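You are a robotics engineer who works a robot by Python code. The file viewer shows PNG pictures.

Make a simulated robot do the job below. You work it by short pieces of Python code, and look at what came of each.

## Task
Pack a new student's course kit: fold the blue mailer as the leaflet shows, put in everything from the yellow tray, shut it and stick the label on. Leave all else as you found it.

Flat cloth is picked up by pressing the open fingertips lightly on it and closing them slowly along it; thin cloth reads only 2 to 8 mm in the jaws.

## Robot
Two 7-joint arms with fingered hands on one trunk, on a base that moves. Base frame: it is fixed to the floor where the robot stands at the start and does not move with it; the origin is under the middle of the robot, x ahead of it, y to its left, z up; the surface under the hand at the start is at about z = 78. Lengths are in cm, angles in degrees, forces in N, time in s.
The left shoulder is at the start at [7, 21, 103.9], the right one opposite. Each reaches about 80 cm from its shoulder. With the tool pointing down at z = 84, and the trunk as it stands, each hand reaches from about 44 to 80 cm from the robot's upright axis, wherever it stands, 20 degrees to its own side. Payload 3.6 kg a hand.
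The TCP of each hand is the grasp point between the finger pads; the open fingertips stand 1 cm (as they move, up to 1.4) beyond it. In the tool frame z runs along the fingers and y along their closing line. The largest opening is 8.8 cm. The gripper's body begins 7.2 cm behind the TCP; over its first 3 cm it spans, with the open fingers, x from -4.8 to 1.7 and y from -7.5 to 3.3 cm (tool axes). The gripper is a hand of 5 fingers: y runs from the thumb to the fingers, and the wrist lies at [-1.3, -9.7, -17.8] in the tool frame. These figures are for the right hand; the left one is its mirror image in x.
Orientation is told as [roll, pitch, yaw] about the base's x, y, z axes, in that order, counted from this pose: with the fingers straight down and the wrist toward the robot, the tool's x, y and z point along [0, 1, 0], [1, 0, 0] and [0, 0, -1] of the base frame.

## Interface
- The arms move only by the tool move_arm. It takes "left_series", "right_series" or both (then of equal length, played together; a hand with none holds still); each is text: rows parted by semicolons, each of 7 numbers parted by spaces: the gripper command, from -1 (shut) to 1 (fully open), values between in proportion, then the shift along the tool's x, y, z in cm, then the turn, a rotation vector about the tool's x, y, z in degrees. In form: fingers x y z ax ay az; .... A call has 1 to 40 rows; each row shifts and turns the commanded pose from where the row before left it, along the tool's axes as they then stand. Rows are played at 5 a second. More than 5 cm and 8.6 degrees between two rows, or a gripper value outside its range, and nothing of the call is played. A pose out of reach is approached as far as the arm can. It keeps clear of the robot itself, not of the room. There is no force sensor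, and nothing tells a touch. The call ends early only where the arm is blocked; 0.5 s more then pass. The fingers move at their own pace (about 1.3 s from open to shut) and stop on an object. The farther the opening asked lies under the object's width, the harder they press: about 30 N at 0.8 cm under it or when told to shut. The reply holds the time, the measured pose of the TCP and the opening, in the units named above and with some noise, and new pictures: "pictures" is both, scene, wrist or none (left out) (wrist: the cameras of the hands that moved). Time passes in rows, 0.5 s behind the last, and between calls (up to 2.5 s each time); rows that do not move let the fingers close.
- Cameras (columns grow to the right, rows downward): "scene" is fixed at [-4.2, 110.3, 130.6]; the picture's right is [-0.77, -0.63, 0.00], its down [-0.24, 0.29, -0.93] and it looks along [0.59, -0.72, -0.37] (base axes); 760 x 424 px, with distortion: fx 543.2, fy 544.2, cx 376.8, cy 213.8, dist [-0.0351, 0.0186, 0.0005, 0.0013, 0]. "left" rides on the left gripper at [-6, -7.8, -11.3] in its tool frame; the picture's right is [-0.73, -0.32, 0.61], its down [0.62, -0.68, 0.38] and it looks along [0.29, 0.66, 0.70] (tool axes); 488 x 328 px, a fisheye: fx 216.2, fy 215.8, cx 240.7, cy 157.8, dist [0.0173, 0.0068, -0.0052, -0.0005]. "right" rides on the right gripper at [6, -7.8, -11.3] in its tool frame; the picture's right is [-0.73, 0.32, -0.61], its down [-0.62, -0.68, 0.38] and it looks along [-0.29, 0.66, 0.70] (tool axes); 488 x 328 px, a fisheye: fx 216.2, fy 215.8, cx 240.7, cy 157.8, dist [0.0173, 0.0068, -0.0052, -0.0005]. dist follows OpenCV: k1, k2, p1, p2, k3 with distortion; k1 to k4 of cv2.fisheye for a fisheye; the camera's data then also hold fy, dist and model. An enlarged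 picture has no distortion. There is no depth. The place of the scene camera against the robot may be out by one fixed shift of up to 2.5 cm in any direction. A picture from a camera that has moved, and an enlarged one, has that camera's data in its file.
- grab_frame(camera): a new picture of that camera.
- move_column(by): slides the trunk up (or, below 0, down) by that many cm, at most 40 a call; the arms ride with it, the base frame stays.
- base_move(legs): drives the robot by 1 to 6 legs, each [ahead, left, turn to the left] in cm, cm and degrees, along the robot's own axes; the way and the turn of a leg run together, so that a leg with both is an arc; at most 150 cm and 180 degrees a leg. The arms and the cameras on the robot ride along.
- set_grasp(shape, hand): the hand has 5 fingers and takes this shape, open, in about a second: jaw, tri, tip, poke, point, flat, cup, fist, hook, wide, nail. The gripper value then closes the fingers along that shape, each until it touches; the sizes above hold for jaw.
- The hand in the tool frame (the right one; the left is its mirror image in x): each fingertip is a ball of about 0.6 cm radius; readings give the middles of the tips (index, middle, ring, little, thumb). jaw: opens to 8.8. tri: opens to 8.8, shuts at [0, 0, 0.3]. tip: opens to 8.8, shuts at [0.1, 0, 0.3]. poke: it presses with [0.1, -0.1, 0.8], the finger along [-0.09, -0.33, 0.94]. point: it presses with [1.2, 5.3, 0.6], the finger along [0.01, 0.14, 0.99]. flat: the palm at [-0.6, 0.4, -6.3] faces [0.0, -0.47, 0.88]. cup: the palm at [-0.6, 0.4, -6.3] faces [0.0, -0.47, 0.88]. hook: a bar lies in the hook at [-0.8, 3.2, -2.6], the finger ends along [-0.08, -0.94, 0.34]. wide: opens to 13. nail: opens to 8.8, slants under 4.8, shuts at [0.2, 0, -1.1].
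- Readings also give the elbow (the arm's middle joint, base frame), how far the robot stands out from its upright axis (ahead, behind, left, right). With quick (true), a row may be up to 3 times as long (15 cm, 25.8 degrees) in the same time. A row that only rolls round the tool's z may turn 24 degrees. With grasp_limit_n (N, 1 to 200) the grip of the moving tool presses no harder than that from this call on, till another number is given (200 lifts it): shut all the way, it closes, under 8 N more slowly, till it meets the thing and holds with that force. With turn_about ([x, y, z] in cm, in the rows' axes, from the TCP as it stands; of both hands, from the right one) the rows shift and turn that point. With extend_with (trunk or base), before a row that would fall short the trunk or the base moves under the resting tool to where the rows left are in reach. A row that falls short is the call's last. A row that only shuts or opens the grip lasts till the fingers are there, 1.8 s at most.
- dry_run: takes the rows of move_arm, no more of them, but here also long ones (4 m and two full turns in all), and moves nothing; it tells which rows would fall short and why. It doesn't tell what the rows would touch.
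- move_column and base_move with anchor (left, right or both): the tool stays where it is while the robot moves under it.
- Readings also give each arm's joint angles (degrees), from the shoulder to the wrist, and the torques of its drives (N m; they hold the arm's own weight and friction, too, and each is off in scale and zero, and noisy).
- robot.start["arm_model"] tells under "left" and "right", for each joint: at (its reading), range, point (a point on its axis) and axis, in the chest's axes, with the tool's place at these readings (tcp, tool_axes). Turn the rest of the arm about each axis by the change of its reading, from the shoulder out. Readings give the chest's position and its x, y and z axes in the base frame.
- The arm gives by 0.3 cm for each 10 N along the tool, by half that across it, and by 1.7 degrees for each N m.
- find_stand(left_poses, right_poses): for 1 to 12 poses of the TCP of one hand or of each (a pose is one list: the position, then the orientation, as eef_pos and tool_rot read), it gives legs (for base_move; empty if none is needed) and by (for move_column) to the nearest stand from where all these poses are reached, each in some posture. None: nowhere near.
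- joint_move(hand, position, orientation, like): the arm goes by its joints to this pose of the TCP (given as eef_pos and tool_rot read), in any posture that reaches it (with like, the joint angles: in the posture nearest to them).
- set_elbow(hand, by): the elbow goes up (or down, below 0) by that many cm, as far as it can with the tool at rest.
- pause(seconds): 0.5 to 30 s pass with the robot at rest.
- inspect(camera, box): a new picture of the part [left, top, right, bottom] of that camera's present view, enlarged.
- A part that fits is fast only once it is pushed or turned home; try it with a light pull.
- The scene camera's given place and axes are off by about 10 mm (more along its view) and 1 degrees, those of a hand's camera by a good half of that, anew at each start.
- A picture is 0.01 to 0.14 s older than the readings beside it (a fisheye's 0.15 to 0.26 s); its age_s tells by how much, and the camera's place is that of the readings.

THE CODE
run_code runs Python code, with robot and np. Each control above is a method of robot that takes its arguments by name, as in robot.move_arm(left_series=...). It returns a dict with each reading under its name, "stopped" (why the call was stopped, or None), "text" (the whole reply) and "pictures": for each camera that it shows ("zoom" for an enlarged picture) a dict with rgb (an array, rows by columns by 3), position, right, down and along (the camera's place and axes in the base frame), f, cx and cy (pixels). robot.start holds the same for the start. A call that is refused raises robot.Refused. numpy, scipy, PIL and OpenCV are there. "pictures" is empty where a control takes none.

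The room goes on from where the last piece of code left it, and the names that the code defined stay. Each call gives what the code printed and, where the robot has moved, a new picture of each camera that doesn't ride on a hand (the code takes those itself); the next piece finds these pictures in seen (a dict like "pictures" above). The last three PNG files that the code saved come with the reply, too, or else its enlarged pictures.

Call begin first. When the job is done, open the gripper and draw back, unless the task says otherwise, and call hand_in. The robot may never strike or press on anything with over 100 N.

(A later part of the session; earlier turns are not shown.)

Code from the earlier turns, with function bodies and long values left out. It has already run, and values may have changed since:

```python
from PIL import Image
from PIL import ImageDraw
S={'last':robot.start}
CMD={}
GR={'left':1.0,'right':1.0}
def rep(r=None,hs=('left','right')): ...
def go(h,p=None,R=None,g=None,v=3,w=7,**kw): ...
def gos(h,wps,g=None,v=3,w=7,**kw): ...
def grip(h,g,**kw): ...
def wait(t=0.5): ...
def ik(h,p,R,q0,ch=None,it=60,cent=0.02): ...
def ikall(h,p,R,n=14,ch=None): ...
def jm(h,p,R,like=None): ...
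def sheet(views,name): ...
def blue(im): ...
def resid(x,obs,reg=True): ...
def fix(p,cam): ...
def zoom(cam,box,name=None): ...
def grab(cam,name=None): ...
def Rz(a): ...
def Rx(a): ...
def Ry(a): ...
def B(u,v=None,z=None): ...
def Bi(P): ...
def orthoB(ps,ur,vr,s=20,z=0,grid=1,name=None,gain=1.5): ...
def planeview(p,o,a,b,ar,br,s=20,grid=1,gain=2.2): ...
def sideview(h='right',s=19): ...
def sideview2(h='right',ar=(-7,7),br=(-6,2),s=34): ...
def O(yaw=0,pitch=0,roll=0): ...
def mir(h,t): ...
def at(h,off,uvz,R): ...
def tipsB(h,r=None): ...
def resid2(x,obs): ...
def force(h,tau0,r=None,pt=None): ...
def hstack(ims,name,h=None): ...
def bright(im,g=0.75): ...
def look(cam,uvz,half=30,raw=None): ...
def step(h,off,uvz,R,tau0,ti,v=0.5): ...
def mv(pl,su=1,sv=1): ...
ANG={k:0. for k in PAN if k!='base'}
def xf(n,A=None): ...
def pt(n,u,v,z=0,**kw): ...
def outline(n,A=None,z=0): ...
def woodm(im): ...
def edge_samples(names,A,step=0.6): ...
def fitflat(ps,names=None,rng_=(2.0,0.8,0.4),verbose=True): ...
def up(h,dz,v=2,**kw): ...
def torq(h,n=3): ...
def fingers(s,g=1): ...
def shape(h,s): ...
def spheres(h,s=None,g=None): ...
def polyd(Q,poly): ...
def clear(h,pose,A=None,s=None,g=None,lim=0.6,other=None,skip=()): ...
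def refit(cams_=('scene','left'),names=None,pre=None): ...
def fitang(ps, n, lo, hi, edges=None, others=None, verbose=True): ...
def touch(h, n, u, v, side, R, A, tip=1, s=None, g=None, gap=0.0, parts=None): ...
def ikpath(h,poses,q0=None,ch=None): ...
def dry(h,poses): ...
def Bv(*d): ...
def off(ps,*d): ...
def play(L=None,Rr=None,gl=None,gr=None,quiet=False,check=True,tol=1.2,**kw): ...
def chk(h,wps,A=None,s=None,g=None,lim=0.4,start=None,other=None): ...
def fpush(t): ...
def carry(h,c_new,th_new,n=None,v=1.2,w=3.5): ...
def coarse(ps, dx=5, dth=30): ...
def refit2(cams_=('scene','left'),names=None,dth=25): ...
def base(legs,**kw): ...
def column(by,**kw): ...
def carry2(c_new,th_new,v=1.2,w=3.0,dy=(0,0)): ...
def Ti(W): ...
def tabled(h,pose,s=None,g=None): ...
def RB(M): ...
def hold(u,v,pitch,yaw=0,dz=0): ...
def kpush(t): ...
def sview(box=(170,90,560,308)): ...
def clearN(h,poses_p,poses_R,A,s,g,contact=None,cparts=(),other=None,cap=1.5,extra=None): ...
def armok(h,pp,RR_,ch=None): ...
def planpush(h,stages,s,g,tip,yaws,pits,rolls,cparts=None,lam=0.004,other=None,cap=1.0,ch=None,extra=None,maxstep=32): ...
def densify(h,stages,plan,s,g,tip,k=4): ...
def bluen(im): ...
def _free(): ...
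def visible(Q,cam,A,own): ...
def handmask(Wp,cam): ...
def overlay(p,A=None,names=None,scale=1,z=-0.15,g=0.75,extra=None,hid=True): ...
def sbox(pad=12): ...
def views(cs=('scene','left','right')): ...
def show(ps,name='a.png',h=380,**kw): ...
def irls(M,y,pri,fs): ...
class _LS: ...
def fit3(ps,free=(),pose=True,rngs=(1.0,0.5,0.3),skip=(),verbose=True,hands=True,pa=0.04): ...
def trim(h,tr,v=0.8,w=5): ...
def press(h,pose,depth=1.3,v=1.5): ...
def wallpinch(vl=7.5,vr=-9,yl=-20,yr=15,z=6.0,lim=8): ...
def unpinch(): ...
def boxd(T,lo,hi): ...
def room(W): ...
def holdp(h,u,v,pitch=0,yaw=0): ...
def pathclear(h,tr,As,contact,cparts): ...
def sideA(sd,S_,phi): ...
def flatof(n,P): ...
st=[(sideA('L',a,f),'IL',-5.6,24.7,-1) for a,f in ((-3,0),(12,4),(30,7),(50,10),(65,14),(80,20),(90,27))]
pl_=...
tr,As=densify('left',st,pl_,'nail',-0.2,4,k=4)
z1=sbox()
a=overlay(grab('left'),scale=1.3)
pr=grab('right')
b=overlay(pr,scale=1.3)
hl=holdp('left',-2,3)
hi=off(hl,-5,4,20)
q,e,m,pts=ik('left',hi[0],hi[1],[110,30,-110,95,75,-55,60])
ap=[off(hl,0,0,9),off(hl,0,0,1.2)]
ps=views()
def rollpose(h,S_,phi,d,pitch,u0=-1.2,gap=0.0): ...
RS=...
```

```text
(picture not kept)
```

```python
def rollpose2(h,S_,phi,d,pitch,g=None,u0=-1.2,gap=0.0):
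    sd='R' if h=='right' else 'L'; sg=-1 if h=='right' else 1
    if g is None: return rollpose(h,S_,phi,d,pitch,u0,gap)[:3]
    A=sideA(sd,S_,phi); return touch(h,'I'+sd,u0+0.9,sg*(18.7+d),-1,O(-90*sg,pitch),A,1,'jaw',g),g,A
RS=[(46,4,6.0,-65,1),(62,9,6.0,-58,1),(75,16,6.0,-52,1),(90,30,6.0,-45,0.9),(90,60,6.0,-35,0.7),(90,90,5.9,-26,None),(90,105,5.8,-21,None),(90,120,5.6,-16,None),(90,135,5.3,-11,None),(90,150,5.0,-7,None),(90,165,4.7,-3,None),(90,180,4.5,0,None)]
RP=[rollpose2('right',*s_) for s_ in RS]
for s_,(ps_,g,A) in list(zip(RS,RP))[:6]: print(s_,round(g,2),clear('right',ps_,A,'jaw',g,lim=0.4),tabled('right',ps_,'jaw',g))
ap=[off(RP[0][0],-1,-4,8),off(RP[0][0],0,-3,0),RP[0][0]]; chk('right',ap)
print(dry('right',ap+[r[0] for r in RP[1:]])); rep()
Image.new('RGB',(8,8)).save('a.png')
```

```text
(46, 4, 6.0, -65, 1) 1 IR/idx3:0.2 IR/mid2:-0.1 IR/mid3:-0.0 IR/ring2:0.3 IR/ring3:0.1 | other 19.3 idx3-cam | zmin -0.3 wrist (0.5, 'thb3')
(62, 9, 6.0, -58, 1) 1 IR/idx3:0.2 IR/mid2:0.2 IR/mid3:-0.0 IR/ring3:0.2 | other 16.6 idx3-cam | zmin 3.6 thb3 (3.6, 'thb3')
(75, 16, 6.0, -52, 1) 1 IR/idx3:0.2 IR/mid3:0.0 IR/ring3:0.2 | other 14.3 idx3-cam | zmin 5.5 thb3 (5.5, 'thb3')
(90, 30, 6.0, -45, 0.9) 0.9 IR/idx3:0.1 IR/mid3:-0.0 IR/ring3:0.3 | other 10.8 idx3-palm | zmin 6.4 thb3 (6.4, 'thb3')
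(90, 60, 6.0, -35, 0.7) 0.7 IR/idx3:0.1 IR/mid3:-0.0 IR/ring3:0.3 | other 7.7 idx3-palm | zmin 6.2 thb3 (6.2, 'thb3')
(90, 90, 5.9, -26, None) 0.49 FR/thb3:0.1 IR/idx3:0.0 IR/mid3:-0.0 IR/ring3:0.3 SR/thb2:0.4 SR/thb3:-0.0 | other 5.7 idx3-idx1 | zmin 4.7 thb3 (4.7, 'thb3')
chk right {} other (14.0, 'thb3', 'cam') z (-0.3, 'wrist')
right hand would fall short: row 1 (row 1: the arm can't take that pose from this posture; short by 6.9 cm and 36.0 degrees; another posture of the arm reaches the last pose; with extend_with the robot looks for a place from which the rows are in reach)
right fingertips at the last pose, as now bent (base frame): [[49.7, 28.7, 81.0], [51.0, 28.4, 80.9], [52.4, 27.9, 81.2], [53.5, 27.3, 82.8], [46.9, 19.2, 81.1]]
L [47.07 37.67 78.96] [  0.   -1.7 -18.8] w 8.16 err [-0.02 -0.03  1.06] [-0.5 -1.6  0. ] q [  89   21 -108   90   53  -47   62]
R [ 41.58  22.41 100.19] [ 0.3  0.  11.2] w 8.01 err [-0.32 -0.05 -0.11] [0.3 0.1 0. ] q [ 135   47 -122  120   82  -62   71]
at 516 s; pictures: scene, a.png
```

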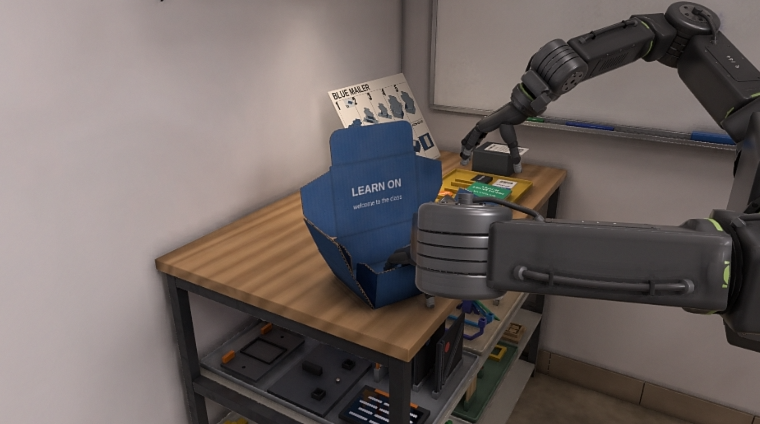

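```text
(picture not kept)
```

```python
RS[0]=(48,4,6.1,-58,1); RS[1]=(62,9,6.0,-55,1)
RP=[rollpose2('right',*s_) for s_ in RS]
ap=[off(RP[0][0],-2,-5,12),off(RP[0][0],0,-3,0),RP[0][0]]
def bestpost(h,poses,n=10,ch=None,show_=3):
    res=[]
    for m,q,el in ikall(h,*poses[0],n=n,ch=ch):
        o=ikpath(h,poses,q,ch); res.append((max(e for e,_,_ in o),min(m_ for _,m_,_ in o),min(abs(x[2][5]) for x in o),q,el,o[-1][2]))
    res.sort(key=lambda r:(r[0]>0.2,-min(r[1],r[2]*1.5)))
    for r in res[:show_]: print('  err %.1f margin %.0f q6min %.0f'%r[:3],r[3].round(),r[4].round(),r[5].round())
    return res
res=bestpost('right',ap+[r[0] for r in RP[1:]],show_=6)
Image.new('RGB',(8,8)).save('a.png')
```

```text
err 0.0 margin 22 q6min 29 [ 20.  85. -33.  99.   9.  53.  71.] [  8. -19. 104.] [  93.   44. -110.   86.  -66.   39.  147.]
  err 0.0 margin 21 q6min 24 [ 58.  87. -74.  99.  14.  54.  67.] [  8. -19. 105.] [  95.   43. -113.   86.  -64.   38.  146.]
  err 0.0 margin 20 q6min 24 [ 70.  87. -87.  99.  15.  54.  66.] [  8. -19. 106.] [  95.   43. -113.   86.  -64.   38.  146.]
  err 0.0 margin 20 q6min 23 [ 78.  87. -95.  99.  16.  54.  65.] [  8. -19. 106.] [  95.   43. -113.   86.  -64.   38.  146.]
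  err 0.0 margin 18 q6min 35 [  1.  61.   8.  99. -30.  58. 102.] [  7. -15.  92.] [  90.   44. -104.   86.  -70.   42.  149.]
  err 4.1 margin 0 q6min 18 [  83.   87. -100.   99. -164.  -54. -115.] [  8. -19. 106.] [ 111.   34. -147.   89. -164.  -18.  -99.]
at 516 s; pictures: a.png
```

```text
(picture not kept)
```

```python
go('right',[36,2,106],[0,-10,35],quiet=True)
Pf=np.array([34,2,104.]); Rf=ap[0][1]
q,e,m,pts=ik('right',Pf,Rf,[70,87,-87,99,15,54,66]); print(q.round(),e,m)
jm('right',Pf,Rf,q)
print(dry('right',ap+[r[0] for r in RP[1:]])[:200])
gos('right',ap[:2],v=2.5,quiet=True); gos('right',ap[2:],v=1,quiet=True)
def runroll(h,RS,i0,i1,k=4,v=0.8):
    tr=[];gs=[]
    for i in range(i0,i1):
        a,b=RS[i],RS[i+1]; ga=rollpose2(h,*a)[1]; gb=rollpose2(h,*b)[1]
        for t in np.arange(1,k+1)/k:
            x=[a[j]*(1-t)+b[j]*t for j in range(4)]; g=ga*(1-t)+gb*t
            ps_,g,A=rollpose2(h,*x,g); tr.append(ps_); gs.append(g)
    play(**({'L':tr,'gl':gs} if h=='left' else {'Rr':tr,'gr':gs})); ANG.update(A)
    sd='R' if h=='right' else 'L'; T=tipsB(h); print('mid',flatof('I'+sd,T[1]),'thumb',flatof('S'+sd,T[4]))
runroll('right',RS,0,4)
a=overlay(grab('right'),scale=1.3)
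runroll('right',RS,4,5)
hstack([a,overlay(grab('right'),scale=1.3),overlay(grab('left'),scale=1.3)],'a.png',360)
```

```text
[ 73. 104. -81. 106.  12.  61.  78.] 2.3281478212403666e-14 19.555939988222057
R [ 33.88   1.96 103.87] [ -0.6 -58.1  71.2] w 8.01 err [-0.12 -0.04 -0.13] [-0.  -0.3 -0. ] q [ 74 104 -83 106  12  62  77]
every row is in reach
right fingertips at the last pose, as now bent (base frame): [[49.7, 28.7, 81.0], [51.1, 28.3, 80.9], [52.4, 27.9, 81.2], [53.6, 27.3, 82.8], [46.8, 19.2, 81.1]]
R [49.   24.74 87.59] [ -0.1 -35.4  71. ] w 7.5 err [ 0.08 -0.17  0.21] [ 0.4 -0.2  0.2] q [  88   56 -106   92   -5   25   84]
mid [ -0.18 -24.59  -1.07] thumb [ -1.05 -17.44  -2.28]
R [49.42 26.13 85.35] [  0.1 -25.9  70.8] w 5.91 err [ 0.06 -0.02  0.16] [-0.1  0.1  0.1] q [  96   49 -118   90  -10   22   94]
mid [ -0.13 -24.38  -0.99] thumb [ -1.09 -16.24  -0.32]
at 534 s; pictures: scene, a.png
```

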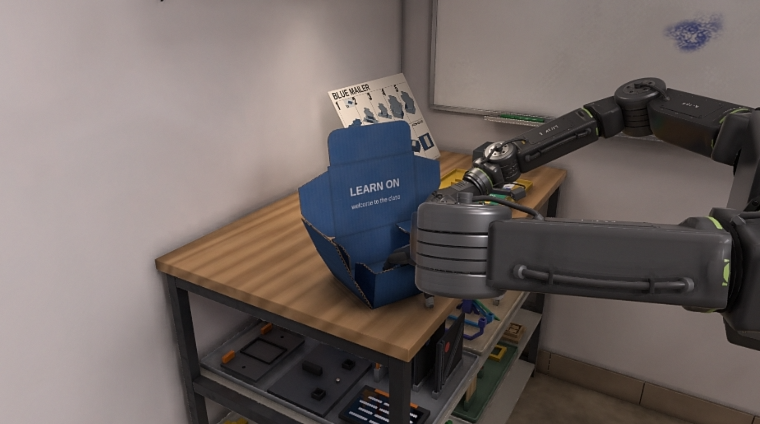

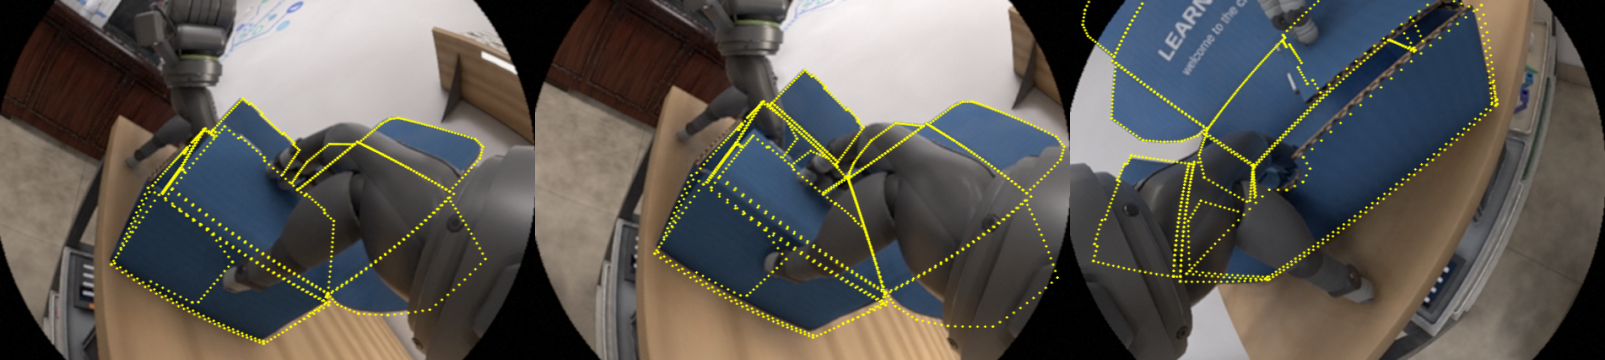

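```python
zr=look('right',[-6,-9,6],55); zl=look('left',[-4,-8,7],60); print(S['last']['right_fingertips'])
fit3([zr,zl,grab('right'),sbox()],['SR','PR','IR','F','K'],rngs=(0.6,0.35))
T=tipsB('right'); print('mid',flatof('IR',T[1]),'thumb',flatof('SR',T[4]))
hstack([bright(zr['rgb']),overlay(zr),overlay(zl)],'a.png',440)
```

```text
[[0.42, 3.46, 0.29], [-1.01, 3.65, 0.25], [-2.23, 3.42, -0.02], [-3.64, 3.62, -0.97], [-0.04, -3.36, 0.32]]
fit3 329 0.072 [52.99 33.8 ] -19.28 SR=91.2(34) PR=42.8(0) IR=44.4(23) F=85.5(20) K=80.8(2)
mid [  0.17 -23.93  -0.83] thumb [ -0.79 -16.23  -0.77]
at 535 s; pictures: a.png
```

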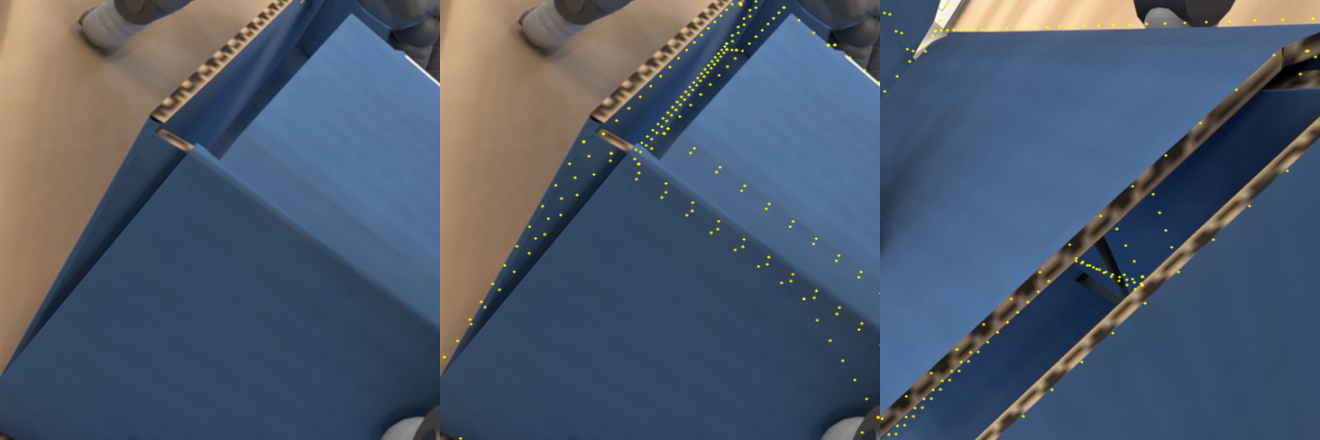

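```python
ims=[]
for i0,i1 in ((5,8),(8,10)):
    runroll('right',RS,i0,i1)
    zr=look('right',[-4,-8,5],60); fit3([zr,grab('right'),grab('left'),sbox()],['SR','PR','IR','F','K'],rngs=(0.6,0.35))
    T=tipsB('right'); print('mid',flatof('IR',T[1]),'thumb',flatof('SR',T[4]),S['last']['right_gripper_width'],GR['right'])
    ims.append(overlay(zr))
hstack(ims+[bright(zr['rgb'])],'a.png',440)
```

```text
R [48.99 25.92 82.28] [ -0.3 -10.9  70.7] w 4.31 err [0.03 0.   0.06] [-0.2 -0.2 -0.1] q [ 108   38 -136   88  -14   21  107]
mid [ -0.28 -23.99  -0.89] thumb [ -1.22 -14.07  -0.77]
fit3 397 0.078 [53.09 33.72] -19.62 SR=92.6(32) PR=67.8(0) IR=68.0(2) F=84.7(28) K=82.1(2)
mid [ -0.37 -23.72  -1.01] thumb [ -1.28 -14.04  -0.87] 4.31 -8.881784197001252e-16
R [48.6  24.69 81.54] [ 0.1 -3.1 70.6] w 2.06 err [-0.05 -0.13  0.14] [0.1 0.1 0.2] q [ 110   35 -140   87  -25   24  120]
mid [ -0.3  -22.95  -0.63] thumb [ -1.2  -14.02  -0.58]
fit3 402 0.07 [53.11 33.79] -19.67 SR=93.7(29) PR=81.6(0) IR=81.4(2) F=84.5(29) K=83.0(3)
mid [ -0.29 -22.77  -0.23] thumb [ -1.18 -13.98  -0.86] 2.06 -0.5500000000000014
at 540 s; pictures: scene, a.png
```

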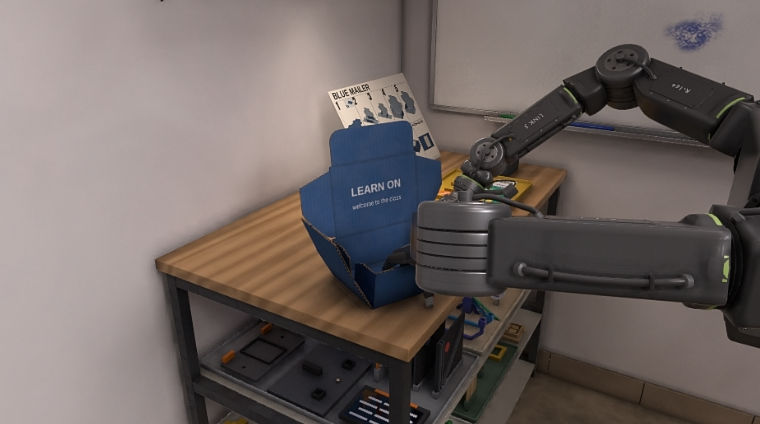

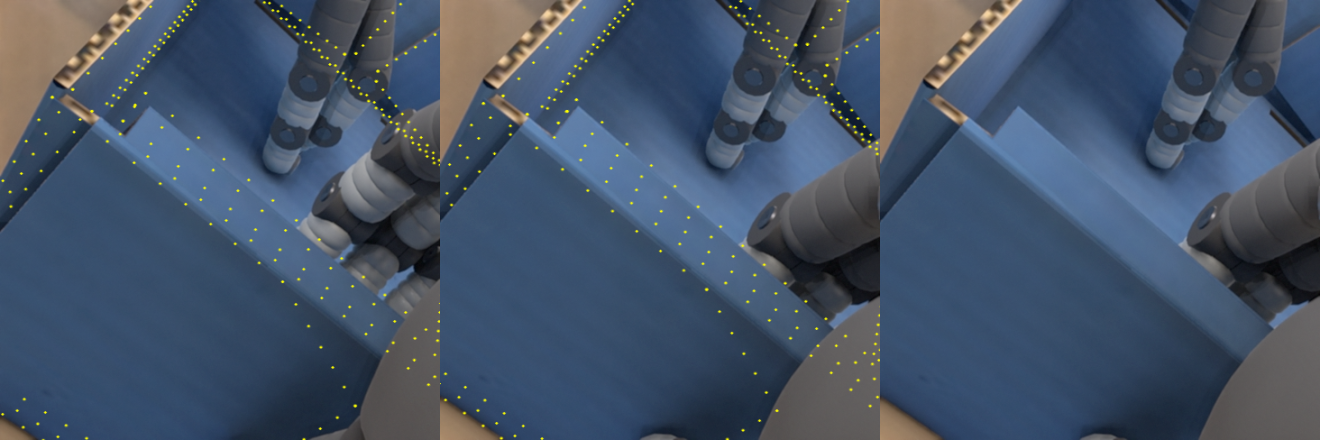

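```python
runroll('right',RS,10,11); r=S['last']; print(r['right_gripper_width'],r['right_fingertips'])
r=grip('right',-1,quiet=True); r=wait(1); print(r['right_gripper_width'],r['right_fingertips']); print(tipsB('right')); rep()
zr=look('right',[-4,-8,5],60); zl=look('left',[-3,-9,7],60); zs=look('scene',[0,-8,5],36)
hstack([bright(zr['rgb']),bright(zl['rgb']),bright(zs['rgb'])[:,100:660]],'a.png',400)
```

```text
R [48.4  24.33 81.59] [ 0.  -0.1 70.6] w 1.52 err [-0.07 -0.02  0.34] [ 0.1 -0.   0.3] q [ 110   35 -138   87  -34   26  128]
mid [ -0.31 -22.65  -1.05] thumb [ -1.18 -14.12  -0.83]
1.52 [[0.21, 1.1, 0.24], [-0.95, 1.19, 0.09], [-2.36, 1.22, -0.08], [-3.53, 1.19, -0.97], [-0.07, -0.99, 0.12]]
1.47 [[0.59, 1.13, 0.19], [-0.86, 1.09, 0.1], [-2.18, 1.04, -0.1], [-3.53, 1.19, -0.97], [0.01, -0.96, 0.1]]
[[ -1.72  -9.25   3.  ]
 [ -0.27  -9.29   3.09]
 [  1.05  -9.34   3.29]
 [  2.4   -9.19   4.16]
 [ -1.13 -11.34   3.09]]
L [47.38 37.64 78.99] [  0.2  -2.4 -18.4] w 8.78 err [ 0.29 -0.06  1.09] [-0.6 -2.3  0.4] q [  88   21 -108   90   51  -47   64]
R [48.56 24.39 81.49] [ 0.  -0.1 70.4] w 1.47 err [0.09 0.04 0.24] [ 0.1 -0.   0.1] q [ 110   35 -138   87  -34   26  129]
at 543 s; pictures: scene, a.png
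```

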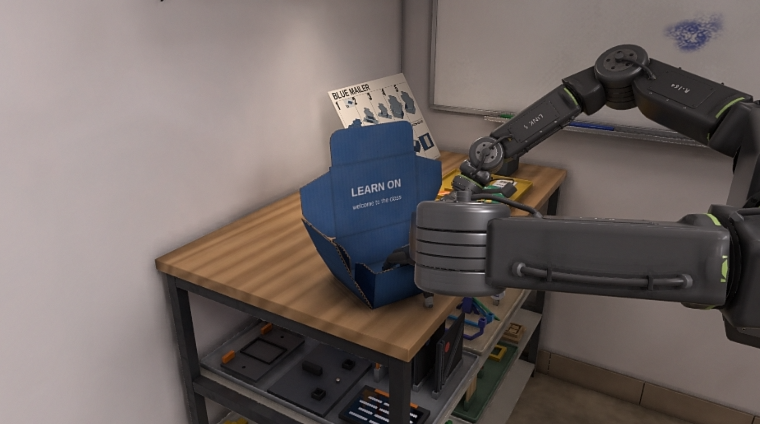

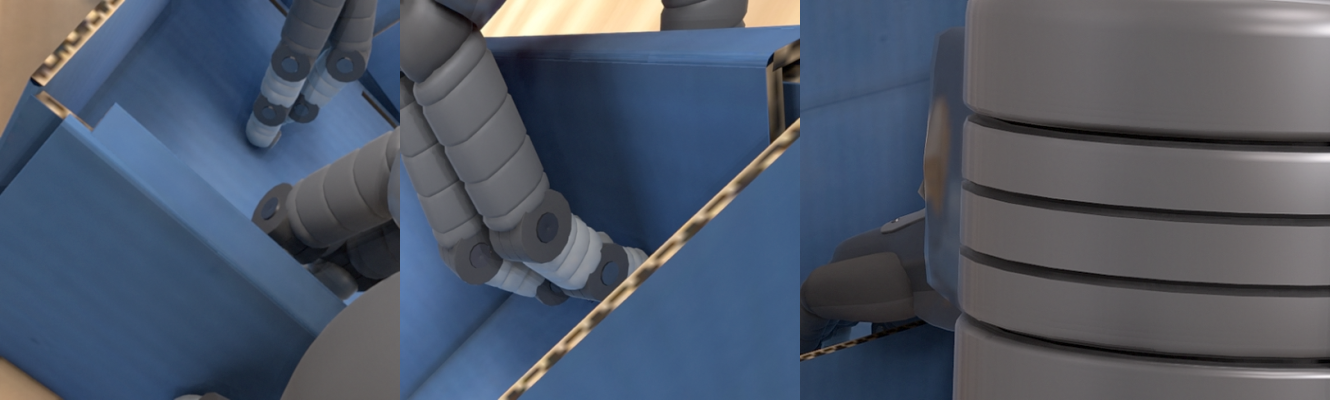

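```python
go('right',CMD['right'][0]+[0,0,-0.3],quiet=True); r=wait(0.5); print(tipsB('right')[[1,4]])
go('right',CMD['right'][0]+[0,0,0.3],quiet=True)
ims=[]
for g in (-0.7,-0.5,-0.2):
    grip('right',g,quiet=True); r=wait(0.5); print(g,r['right_gripper_width'],tipsB('right')[[1,4]])
zr=look('right',[-4,-8,5],60); zl=look('left',[0,-10,4],50)
hstack([bright(zr['rgb']),bright(zl['rgb'])],'a.png',440)
```

```text
[[ -0.42  -9.23   2.97]
 [ -1.26 -11.33   2.99]]
-0.7 1.36 [[ -0.2   -9.17   2.97]
 [ -1.22 -11.44   3.02]]
-0.5 2.13 [[ -0.32  -8.87   2.76]
 [ -1.18 -11.97   2.7 ]]
-0.2 3.44 [[ -0.33  -8.16   2.45]
 [ -1.35 -12.9    2.59]]
at 551 s; pictures: scene, a.png
```

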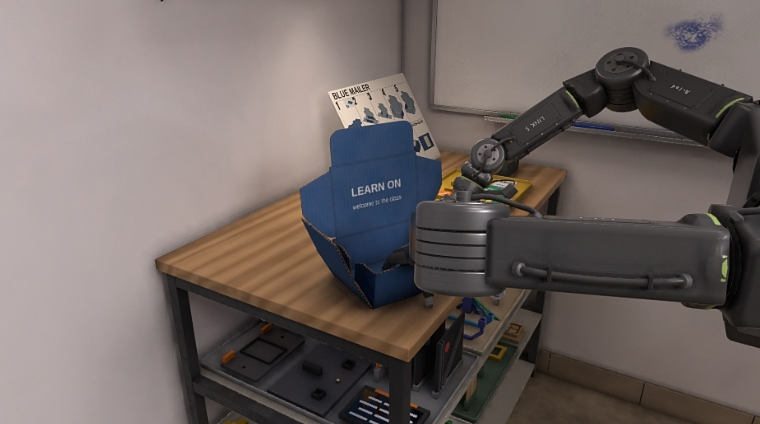

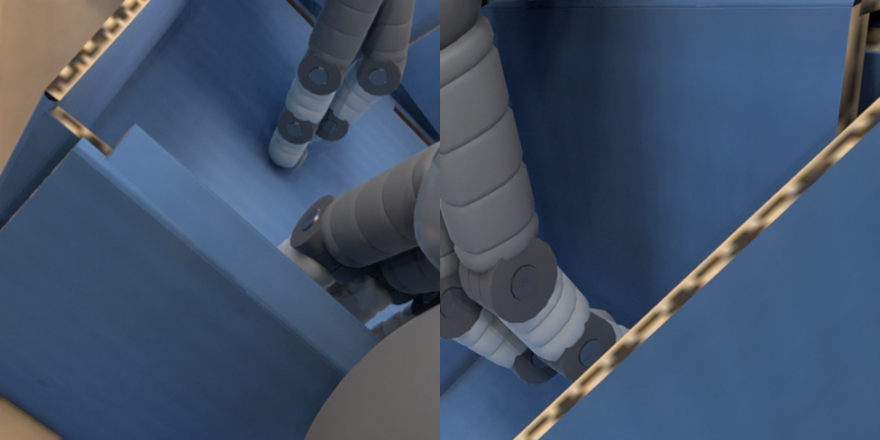

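```python
grip('right',0.2,quiet=True); r=wait(0.5); print(r['right_gripper_width'],tipsB('right')[[1,4]])
zr=look('right',[-4,-8,5],60); zl=look('left',[0,-10,4],60)
ANG.update(SR=90,PR=90,IR=90)
hstack([overlay(zr),bright(zl['rgb']),overlay(zl)],'a.png',440)
```

```text
5.25 [[ -0.39  -7.11   2.6 ]
 [ -1.29 -13.83   2.75]]
at 553 s; pictures: scene, a.png
```

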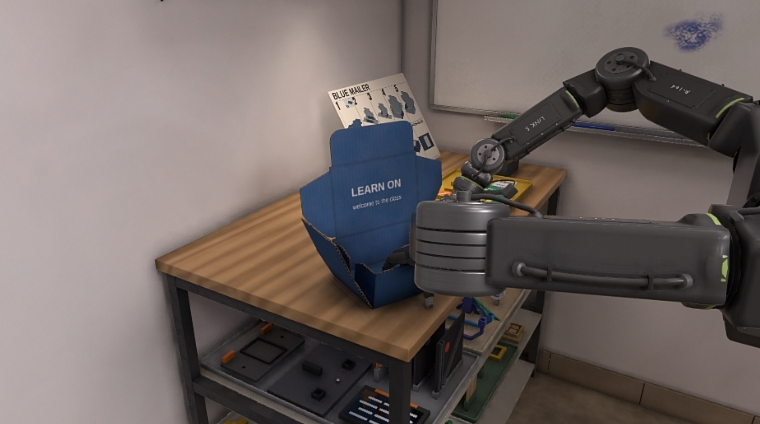

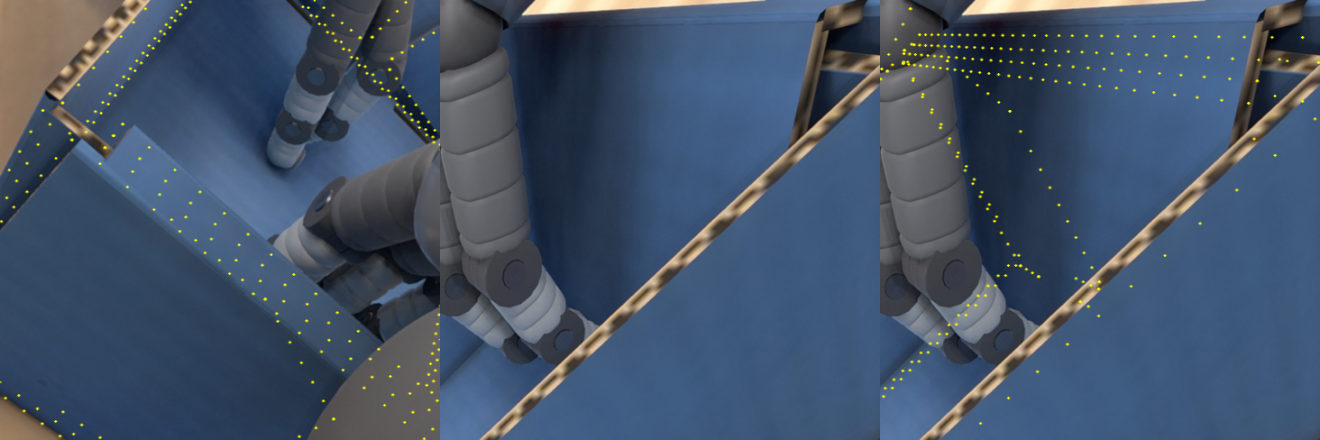

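```python
up('right',9,v=1.5)
gos('right',[(B(-2,-2,20),O(10,0))],quiet=True) if False else None
up('left',3,tol=2); up('left',10)
gos('right',[(B(-1,-16,16),O(60,-10))],quiet=True)
gos('left',[(B(-1,3,15),O(-10,0))],quiet=True); wait(1)
zl=look('left',[0,-10,3],55); zs=look('scene',[0,-8,3],36)
ps=[zl,sbox(),grab('right')]; fit3(ps,['SR','F','K','SL'],rngs=(0.6,0.35))
hstack([bright(zl['rgb'],0.6),overlay(zl),bright(grab('right')['rgb'])],'a.png',440)
```

```text
Traceback (most recent call last):
  File "code78", line 5, in <module>
    gos('right',[(B(-1,-16,16),O(60,-10))],quiet=True)
    ~~~^^^^^^^^^^^^^^^^^^^^^^^^^^^^^^^^^^^^^^^^^^^^^^^
  File "code6", line 57, in gos
    return play(L=t,gl=g,**kw) if h=='left' else play(Rr=t,gr=g,**kw)
                                                 ~~~~^^^^^^^^^^^^^^^^
  File "code32", line 15, in play
    if 'every row is in reach' not in t: raise RuntimeError('DRY: '+t[:450])
                                         ^^^^^^^^^^^^^^^^^^^^^^^^^^^^^^^^^^^
RuntimeError: DRY: right hand would fall short: row 4, 5 (row 4: joint 3, 7 at its end (1 is at the shoulder); short by 0.7 cm and 4.0 degrees; another posture of the arm reaches the last pose; with extend_with the robot looks for a place from which the rows are in reach)
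right fingertips at the last pose, as now bent (base frame): [[48.9, 21.5, 94.5], [49.8, 20.5, 94.6], [50.7, 19.4, 94.9], [51.5, 18.5, 95.9], [44.3, 17.0, 93.5]]
at 557 s; pictures: scene
```

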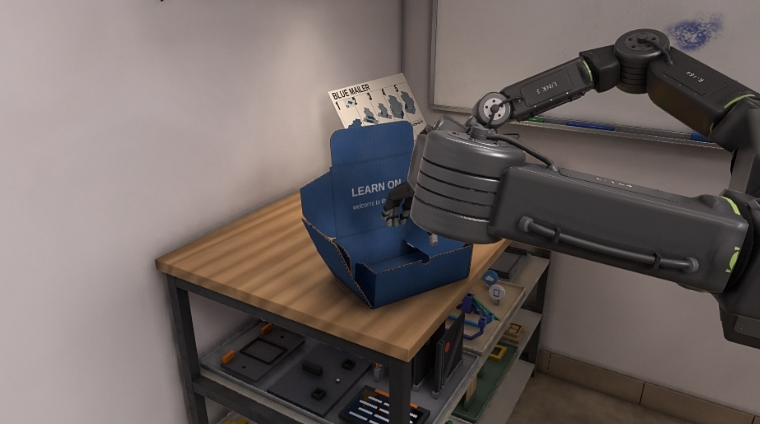

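```python
gos('right',[off(CMD['right'],-4,-12,8)],quiet=True)
QR=[115,50,-108,108,80,-58,50]
jm('right',[38,6,104],[0,0,20],QR)
gos('left',[(B(1,5,13),O(0,0))],quiet=True); wait(1)
zl=look('left',[0,-10,3],50)
ps=[zl,sbox(),grab('right')]; fit3(ps,['SR','F','K','SL'],rngs=(0.6,0.35))
hstack([bright(zl['rgb'],0.6),overlay(zl),overlay(ps[2],scale=1.3)],'a.png',440)
```

```text
R [ 38.02   5.9  104.03] [ 0.2  0.  19.9] w 5.28 err [ 0.02 -0.1   0.03] [ 0.2  0.1 -0.1] q [ 132   82 -105  123   91  -77   30]
fit3 272 0.068 [53.22 33.75] -19.35 SR=93.2(23) F=82.4(36) K=84.2(2) SL=55.6(5)
at 565 s; pictures: scene, a.png
```

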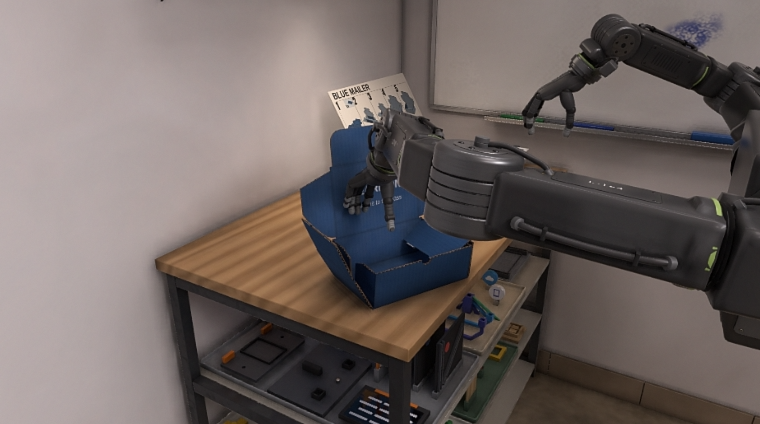

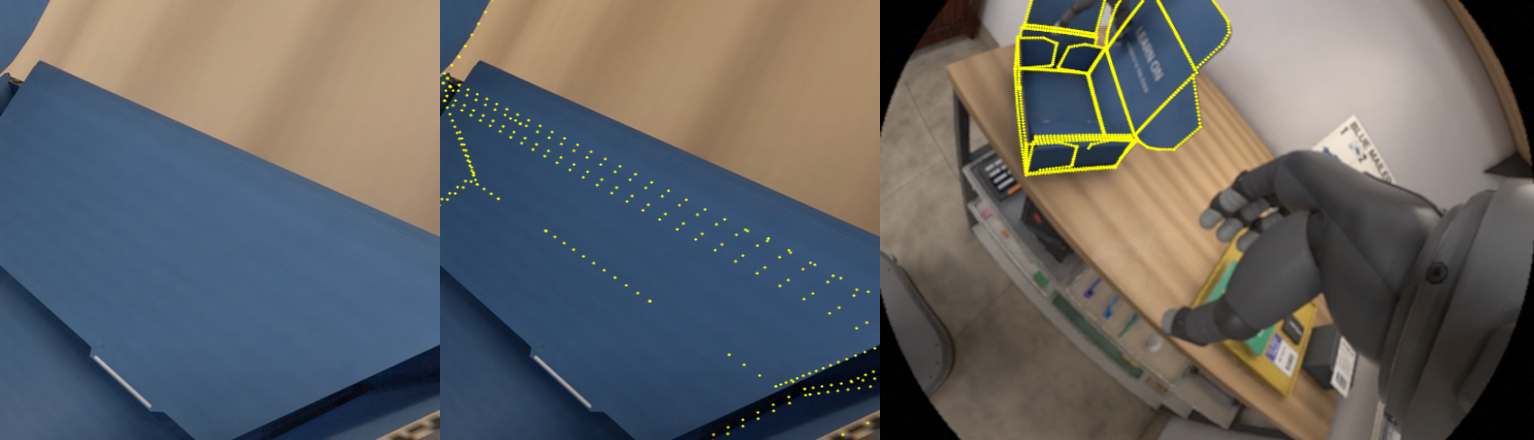

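```python
ANG.update(SR=88,PR=68,IR=68)
zl=look('left',[-1,-8,4],85)
for it in range(2):
    fitang([zl],'IR',30,100); fit3([zl,sbox(),grab('right')],['SR','PR','IR','F','K'],rngs=(0.6,0.35))
zc=look('left',[-6.8,-10,7],22); zk=look('left',[6.8,-10,7],18)
hstack([overlay(zl),bright(zc['rgb'],0.6),bright(zk['rgb'],0.6)],'a.png',460)
```

```text
IR 66.0 score 1.61
fit3 453 0.065 [53.33 33.5 ] -19.25 SR=95.7(17) PR=71.4(0) IR=69.6(8) F=81.2(36) K=83.4(3)
IR 65.5 score 2.0
fit3 455 0.067 [53.33 33.49] -19.22 SR=96.8(14) PR=73.5(0) IR=67.8(6) F=81.2(36) K=83.4(2)
at 565 s; pictures: a.png
```

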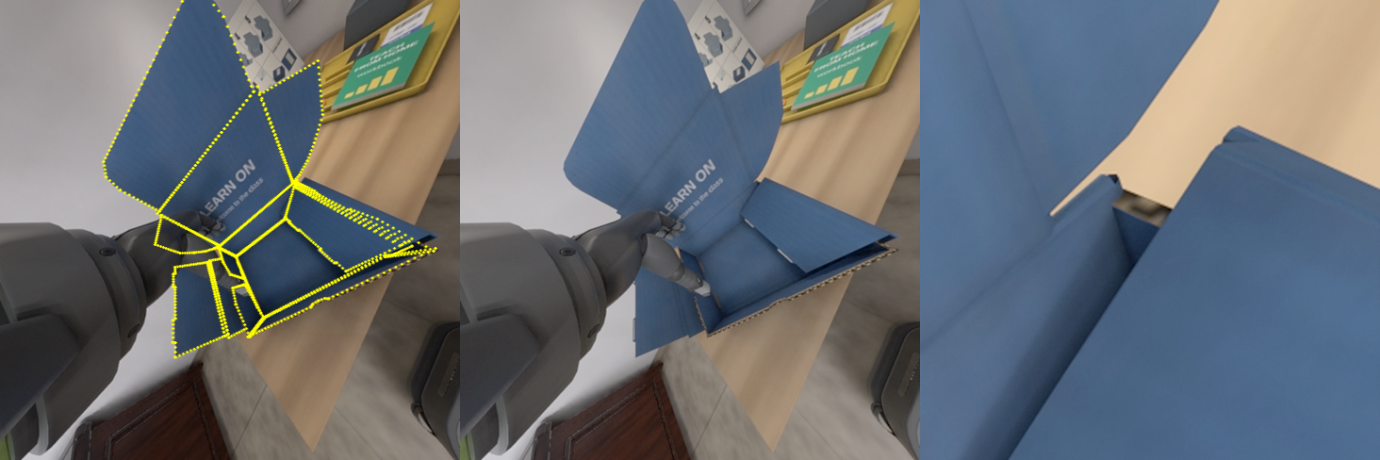

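```python
ANG.update(SR=85,PR=70,IR=70)
def campose(h,cam_uvz,R):
    return (B(cam_uvz)-R@mir(h,[6,-7.8,-11.3]),R)
pz=campose('right',[-16,-12,19],O(10,-5)); chk('right',[pz]); 
gos('right',[pz]); wait(1)
zr=look('right',[-7,-10,6],26); zr2=look('right',[7,-10,7],16)
def gridim(p,step=50,g=0.6):
    I=Image.fromarray(bright(p['rgb'],g)); d=ImageDraw.Draw(I,'RGBA')
    for x in range(0,I.size[0],step): d.line([(x,0),(x,I.size[1])],fill=(255,255,255,45)); d.text((x+1,0),str(x),fill=(255,255,0,255))
    for y in range(0,I.size[1],step): d.line([(0,y),(I.size[0],y)],fill=(255,255,255,45)); d.text((0,y+1),str(y),fill=(255,255,0,255))
    return np.array(I)
zl=look('left',[-4,-9,6],40)
hstack([gridim(zr),gridim(zl),bright(grab('right')['rgb'])],'a.png',488)
```

```text
chk right {} other (11.2, 'cam', 'cam') z (7.7, 'thb3')
R [42.04 20.06 86.81] [-0.1 -4.9 -9. ] w 5.28 err [ 0.08 -0.04  0.09] [-0.1  0.1  0.2] q [ 112   46 -123  126   49  -76  108]
at 568 s; pictures: scene, a.png
```

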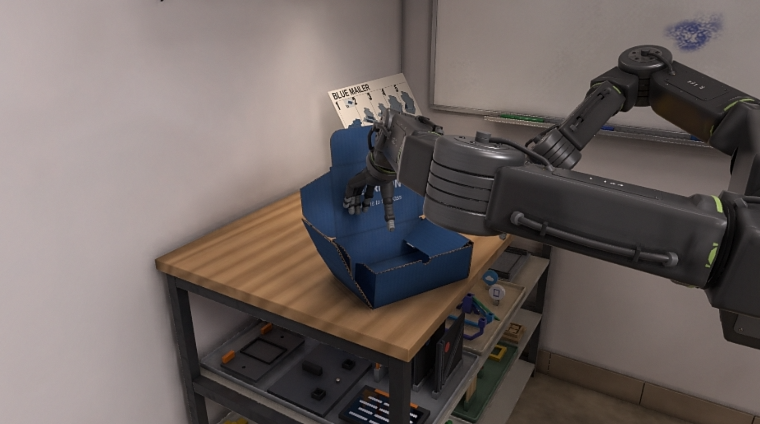

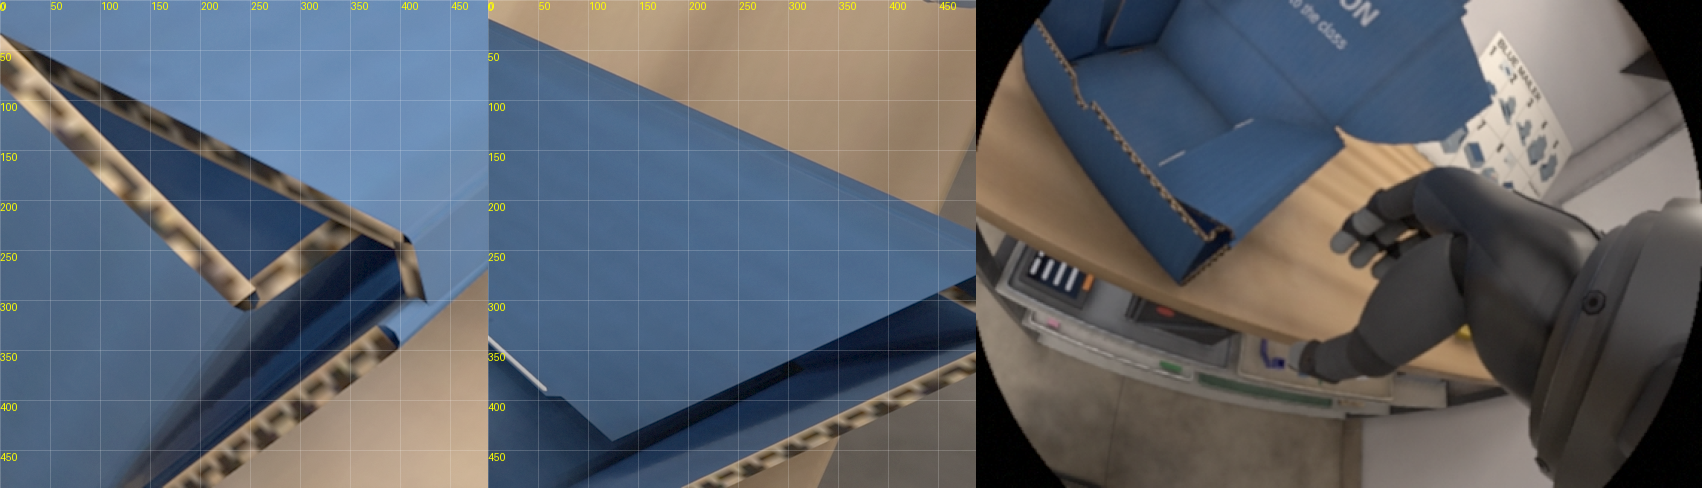

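```python
zr=look('right',[-7,-9.5,5],48); pr=grab('right'); zs=sbox()
fit3([pr,zs,grab('left')],['F','K','SL'],skip=('SR','PR','IR','FR','KR'),rngs=(0.6,0.35,0.25))
def xsec(p,u,vr=(4,14),zr_=(-1,9.5),s=44,sg=-1):
    return np.array(planeview(p,B(u,0,0),Bv(0,sg,0),np.array([0,0,-1.]),vr,(-zr_[1],-zr_[0]),s,gain=1.6))
hstack([xsec(zr,-6.9),xsec(zr,-7.3)],'a.png')
```

```text
fit3 342 0.055 [53.34 33.46] -19.04 F=81.3(67) K=83.5(3) SL=59.7(10)
at 568 s; pictures: a.png
```

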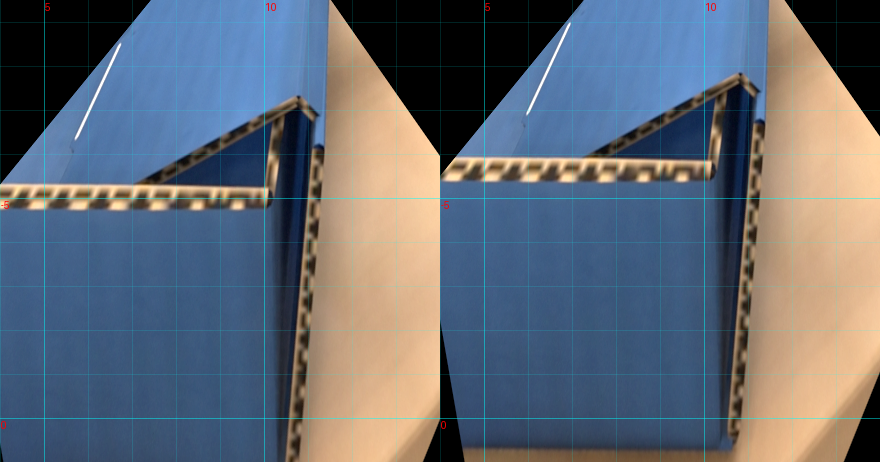

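```python
ANG.update(SR=85.5,PR=46,IR=77)
gos('right',[off(CMD['right'],0,-3,9)],quiet=True)
RS2=[(88,116,6.0,-16,0.55),(90,125,6.0,-14,None),(90,140,5.9,-10,None),(90,155,5.7,-6,None),(90,168,5.6,-2,None),(90,178,5.5,0,None)]
RP=[rollpose2('right',*s_) for s_ in RS2]
for s_,(ps_,g,A) in zip(RS2,RP): print(s_,round(g,2),clear('right',ps_,A,'jaw',g,lim=0.3))
ap=[off(RP[0][0],0,-2,12),off(RP[0][0],0,0,3),RP[0][0]]; chk('right',ap,g=0.55)
print(dry('right',ap+[r[0] for r in RP[1:]])[:250]); res=bestpost('right',ap+[r[0] for r in RP[1:]])
Image.new('RGB',(8,8)).save('a.png')
```

```text
(88, 116, 6.0, -16, 0.55) 0.55 IR/idx3:-0.0 IR/mid3:0.0 IR/ring3:0.2 | other 10.3 mid1-thb3 | zmin 3.4 thb3
(90, 125, 6.0, -14, None) 0.26 FR/thb3:0.1 IR/idx3:-0.0 IR/mid3:0.0 IR/ring3:0.2 SR/thb2:0.2 SR/thb3:-0.0 | other 10.5 ring1-idx3 | zmin 2.8 thb3
(90, 140, 5.9, -10, None) 0.02 FR/thb3:0.1 IR/idx3:-0.0 IR/mid3:-0.0 IR/ring3:0.2 SR/thb2:0.3 SR/thb3:-0.0 | other 11.4 ring1-idx3 | zmin 2.1 thb3
(90, 155, 5.7, -6, None) -0.28 FR/thb3:0.1 IR/idx3:-0.0 IR/mid3:0.0 IR/ring3:0.1 SR/thb3:-0.0 | other 12.0 ring1-idx3 | zmin 1.7 thb3
(90, 168, 5.6, -2, None) -0.56 FR/thb3:0.1 IR/idx3:-0.0 IR/mid3:-0.0 IR/ring3:0.1 SR/thb3:-0.0 | other 12.2 ring1-idx3 | zmin 1.5 thb3
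(90, 178, 5.5, 0, None) -0.78 FR/thb3:0.0 IR/idx3:-0.0 IR/lit3:0.2 IR/mid3:-0.0 IR/ring3:0.0 SR/thb3:-0.0 | other 12.5 ring1-idx3 | zmin 1.4 mid3
chk right {} other (7.6, 'mid1', 'cam') z (3.4, 'thb3')
every row is in reach
right fingertips at the last pose, as now bent (base frame): [[49.4, 27.3, 79.9], [50.7, 26.8, 80.0], [52.1, 26.4, 80.3], [53.3, 26.1, 81.3], [47.8, 21.0, 80.0]]
  err 0.0 margin 27 q6min 42 [ 84.  54. -78.  94. 112. -50. -32.] [ 23.  -9. 106.] [ 71.  45. -78.  86.  93. -54. -29.]
  err 0.0 margin 27 q6min 43 [ 83.  54. -76.  94. 111. -51. -31.] [ 23.  -9. 106.] [ 71.  45. -78.  86.  93. -54. -29.]
  err 0.0 margin 26 q6min 29 [ 106.   53. -108.   94.  -48.   38.  138.] [ 23.  -9. 112.] [  92.   43. -110.   86.  -66.   38.  146.]
at 569 s; pictures: scene, a.png
```

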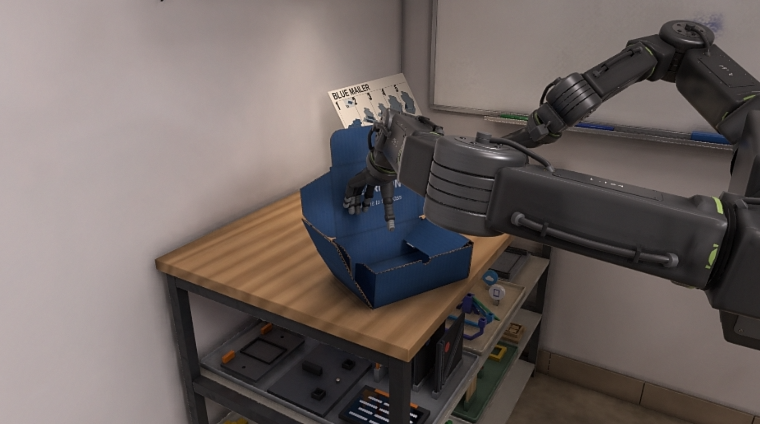

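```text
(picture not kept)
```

```python
grip('right',0.55,quiet=True)
gos('right',ap[:2],v=2.5,quiet=True); gos('right',ap[2:],v=1,quiet=True)
runroll('right',RS2,0,4)
rawL=grab('left'); z1=look('left',[-3.8,-9.6,0.7],16,rawL)
runroll('right',RS2,4,5); wait(0.5)
z2=look('left',[-3.8,-9.6,0.7],16,rawL); print(S['last']['right_gripper_width'])
grip('right',-1,quiet=True); r=wait(0.5); print(r['right_gripper_width'],tipsB('right'))
z3=look('left',[-3.8,-9.6,0.7],16,rawL)
hstack([bright(z['rgb'],0.5) for z in (z1,z2,z3)]+[bright(look('left',[-4,-10,4],45,rawL)['rgb'],0.6)],'a.png',380)
```

```text
R [48.98 24.59 80.5 ] [ 0.1 -2.1 71.1] w 1.63 err [0.   0.08 0.06] [0.1 0.1 0.1] q [  94   44 -113   87  118  -35  -37]
mid [ -0.3  -24.11  -0.74] thumb [ -1.21 -13.02   0.01]
R [48.73 24.12 80.26] [ 0.2 -0.2 71.1] w 1.09 err [-0.1   0.05 -0.03] [0.3 0.1 0.1] q [  94   43 -114   86  117  -36  -36]
mid [ -0.36 -24.13  -0.88] thumb [ -1.42 -12.85  -0.38]
1.08
0.68 [[ -1.87  -9.3    1.68]
 [ -0.43  -9.41   1.72]
 [  0.95  -9.51   1.9 ]
 [  2.33  -9.51   3.06]
 [ -1.4  -10.86   1.81]]
at 582 s; pictures: scene, a.png
```

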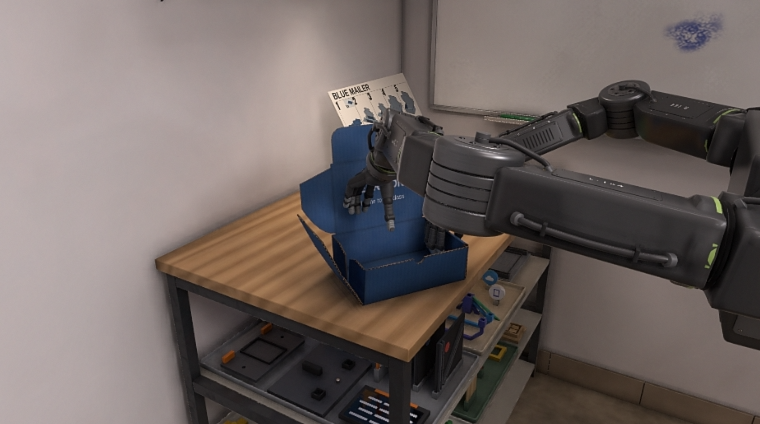

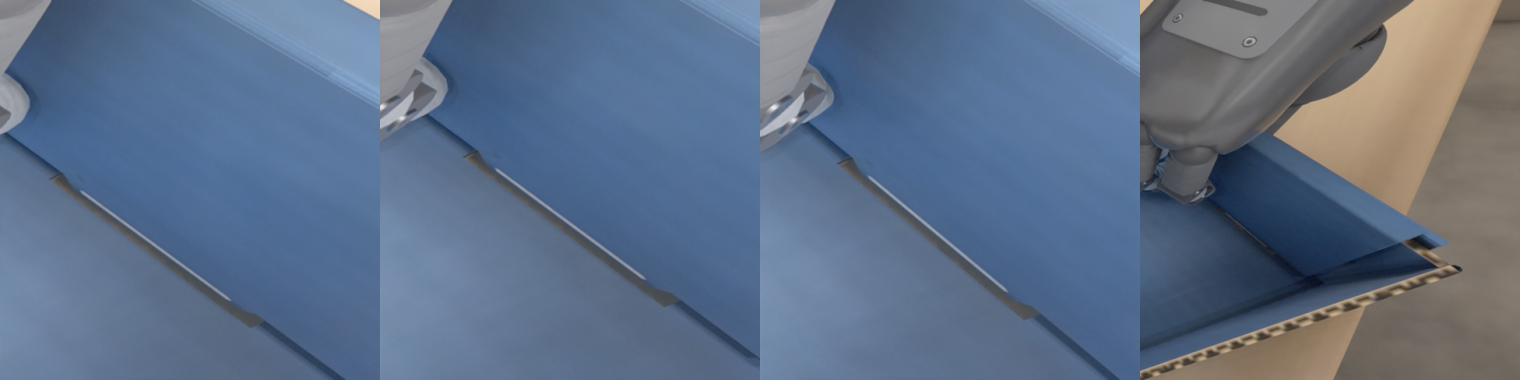

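```python
tauR0=torq('right',1); ims=[]
for i in range(4):
    go('right',CMD['right'][0]+[0,0,-0.4],v=0.4,quiet=True,tol=2.5); r=wait(0.5)
    print(r['right_gripper_width'],tipsB('right')[[1,4]].ravel(),force('right',tauR0))
    ims.append(bright(look('left',[-3.8,-9.6,0.5],14,rawL)['rgb'],0.5))
hstack(ims,'a.png',380)
```

```text
0.68 [ -0.41  -9.41   1.71  -1.42 -10.85   1.75] [-0.61 -0.4   7.28]
0.71 [ -0.25  -9.34   1.67  -1.27 -10.78   1.7 ] [-2.24  0.01 14.47]
0.73 [ -0.23  -9.39   1.58  -1.25 -10.84   1.6 ] [-2.12 -1.31 21.77]
0.76 [ -0.32  -9.33   1.61  -1.34 -10.77   1.63] [-3.04 -2.34 28.87]
at 587 s; pictures: scene, a.png
```

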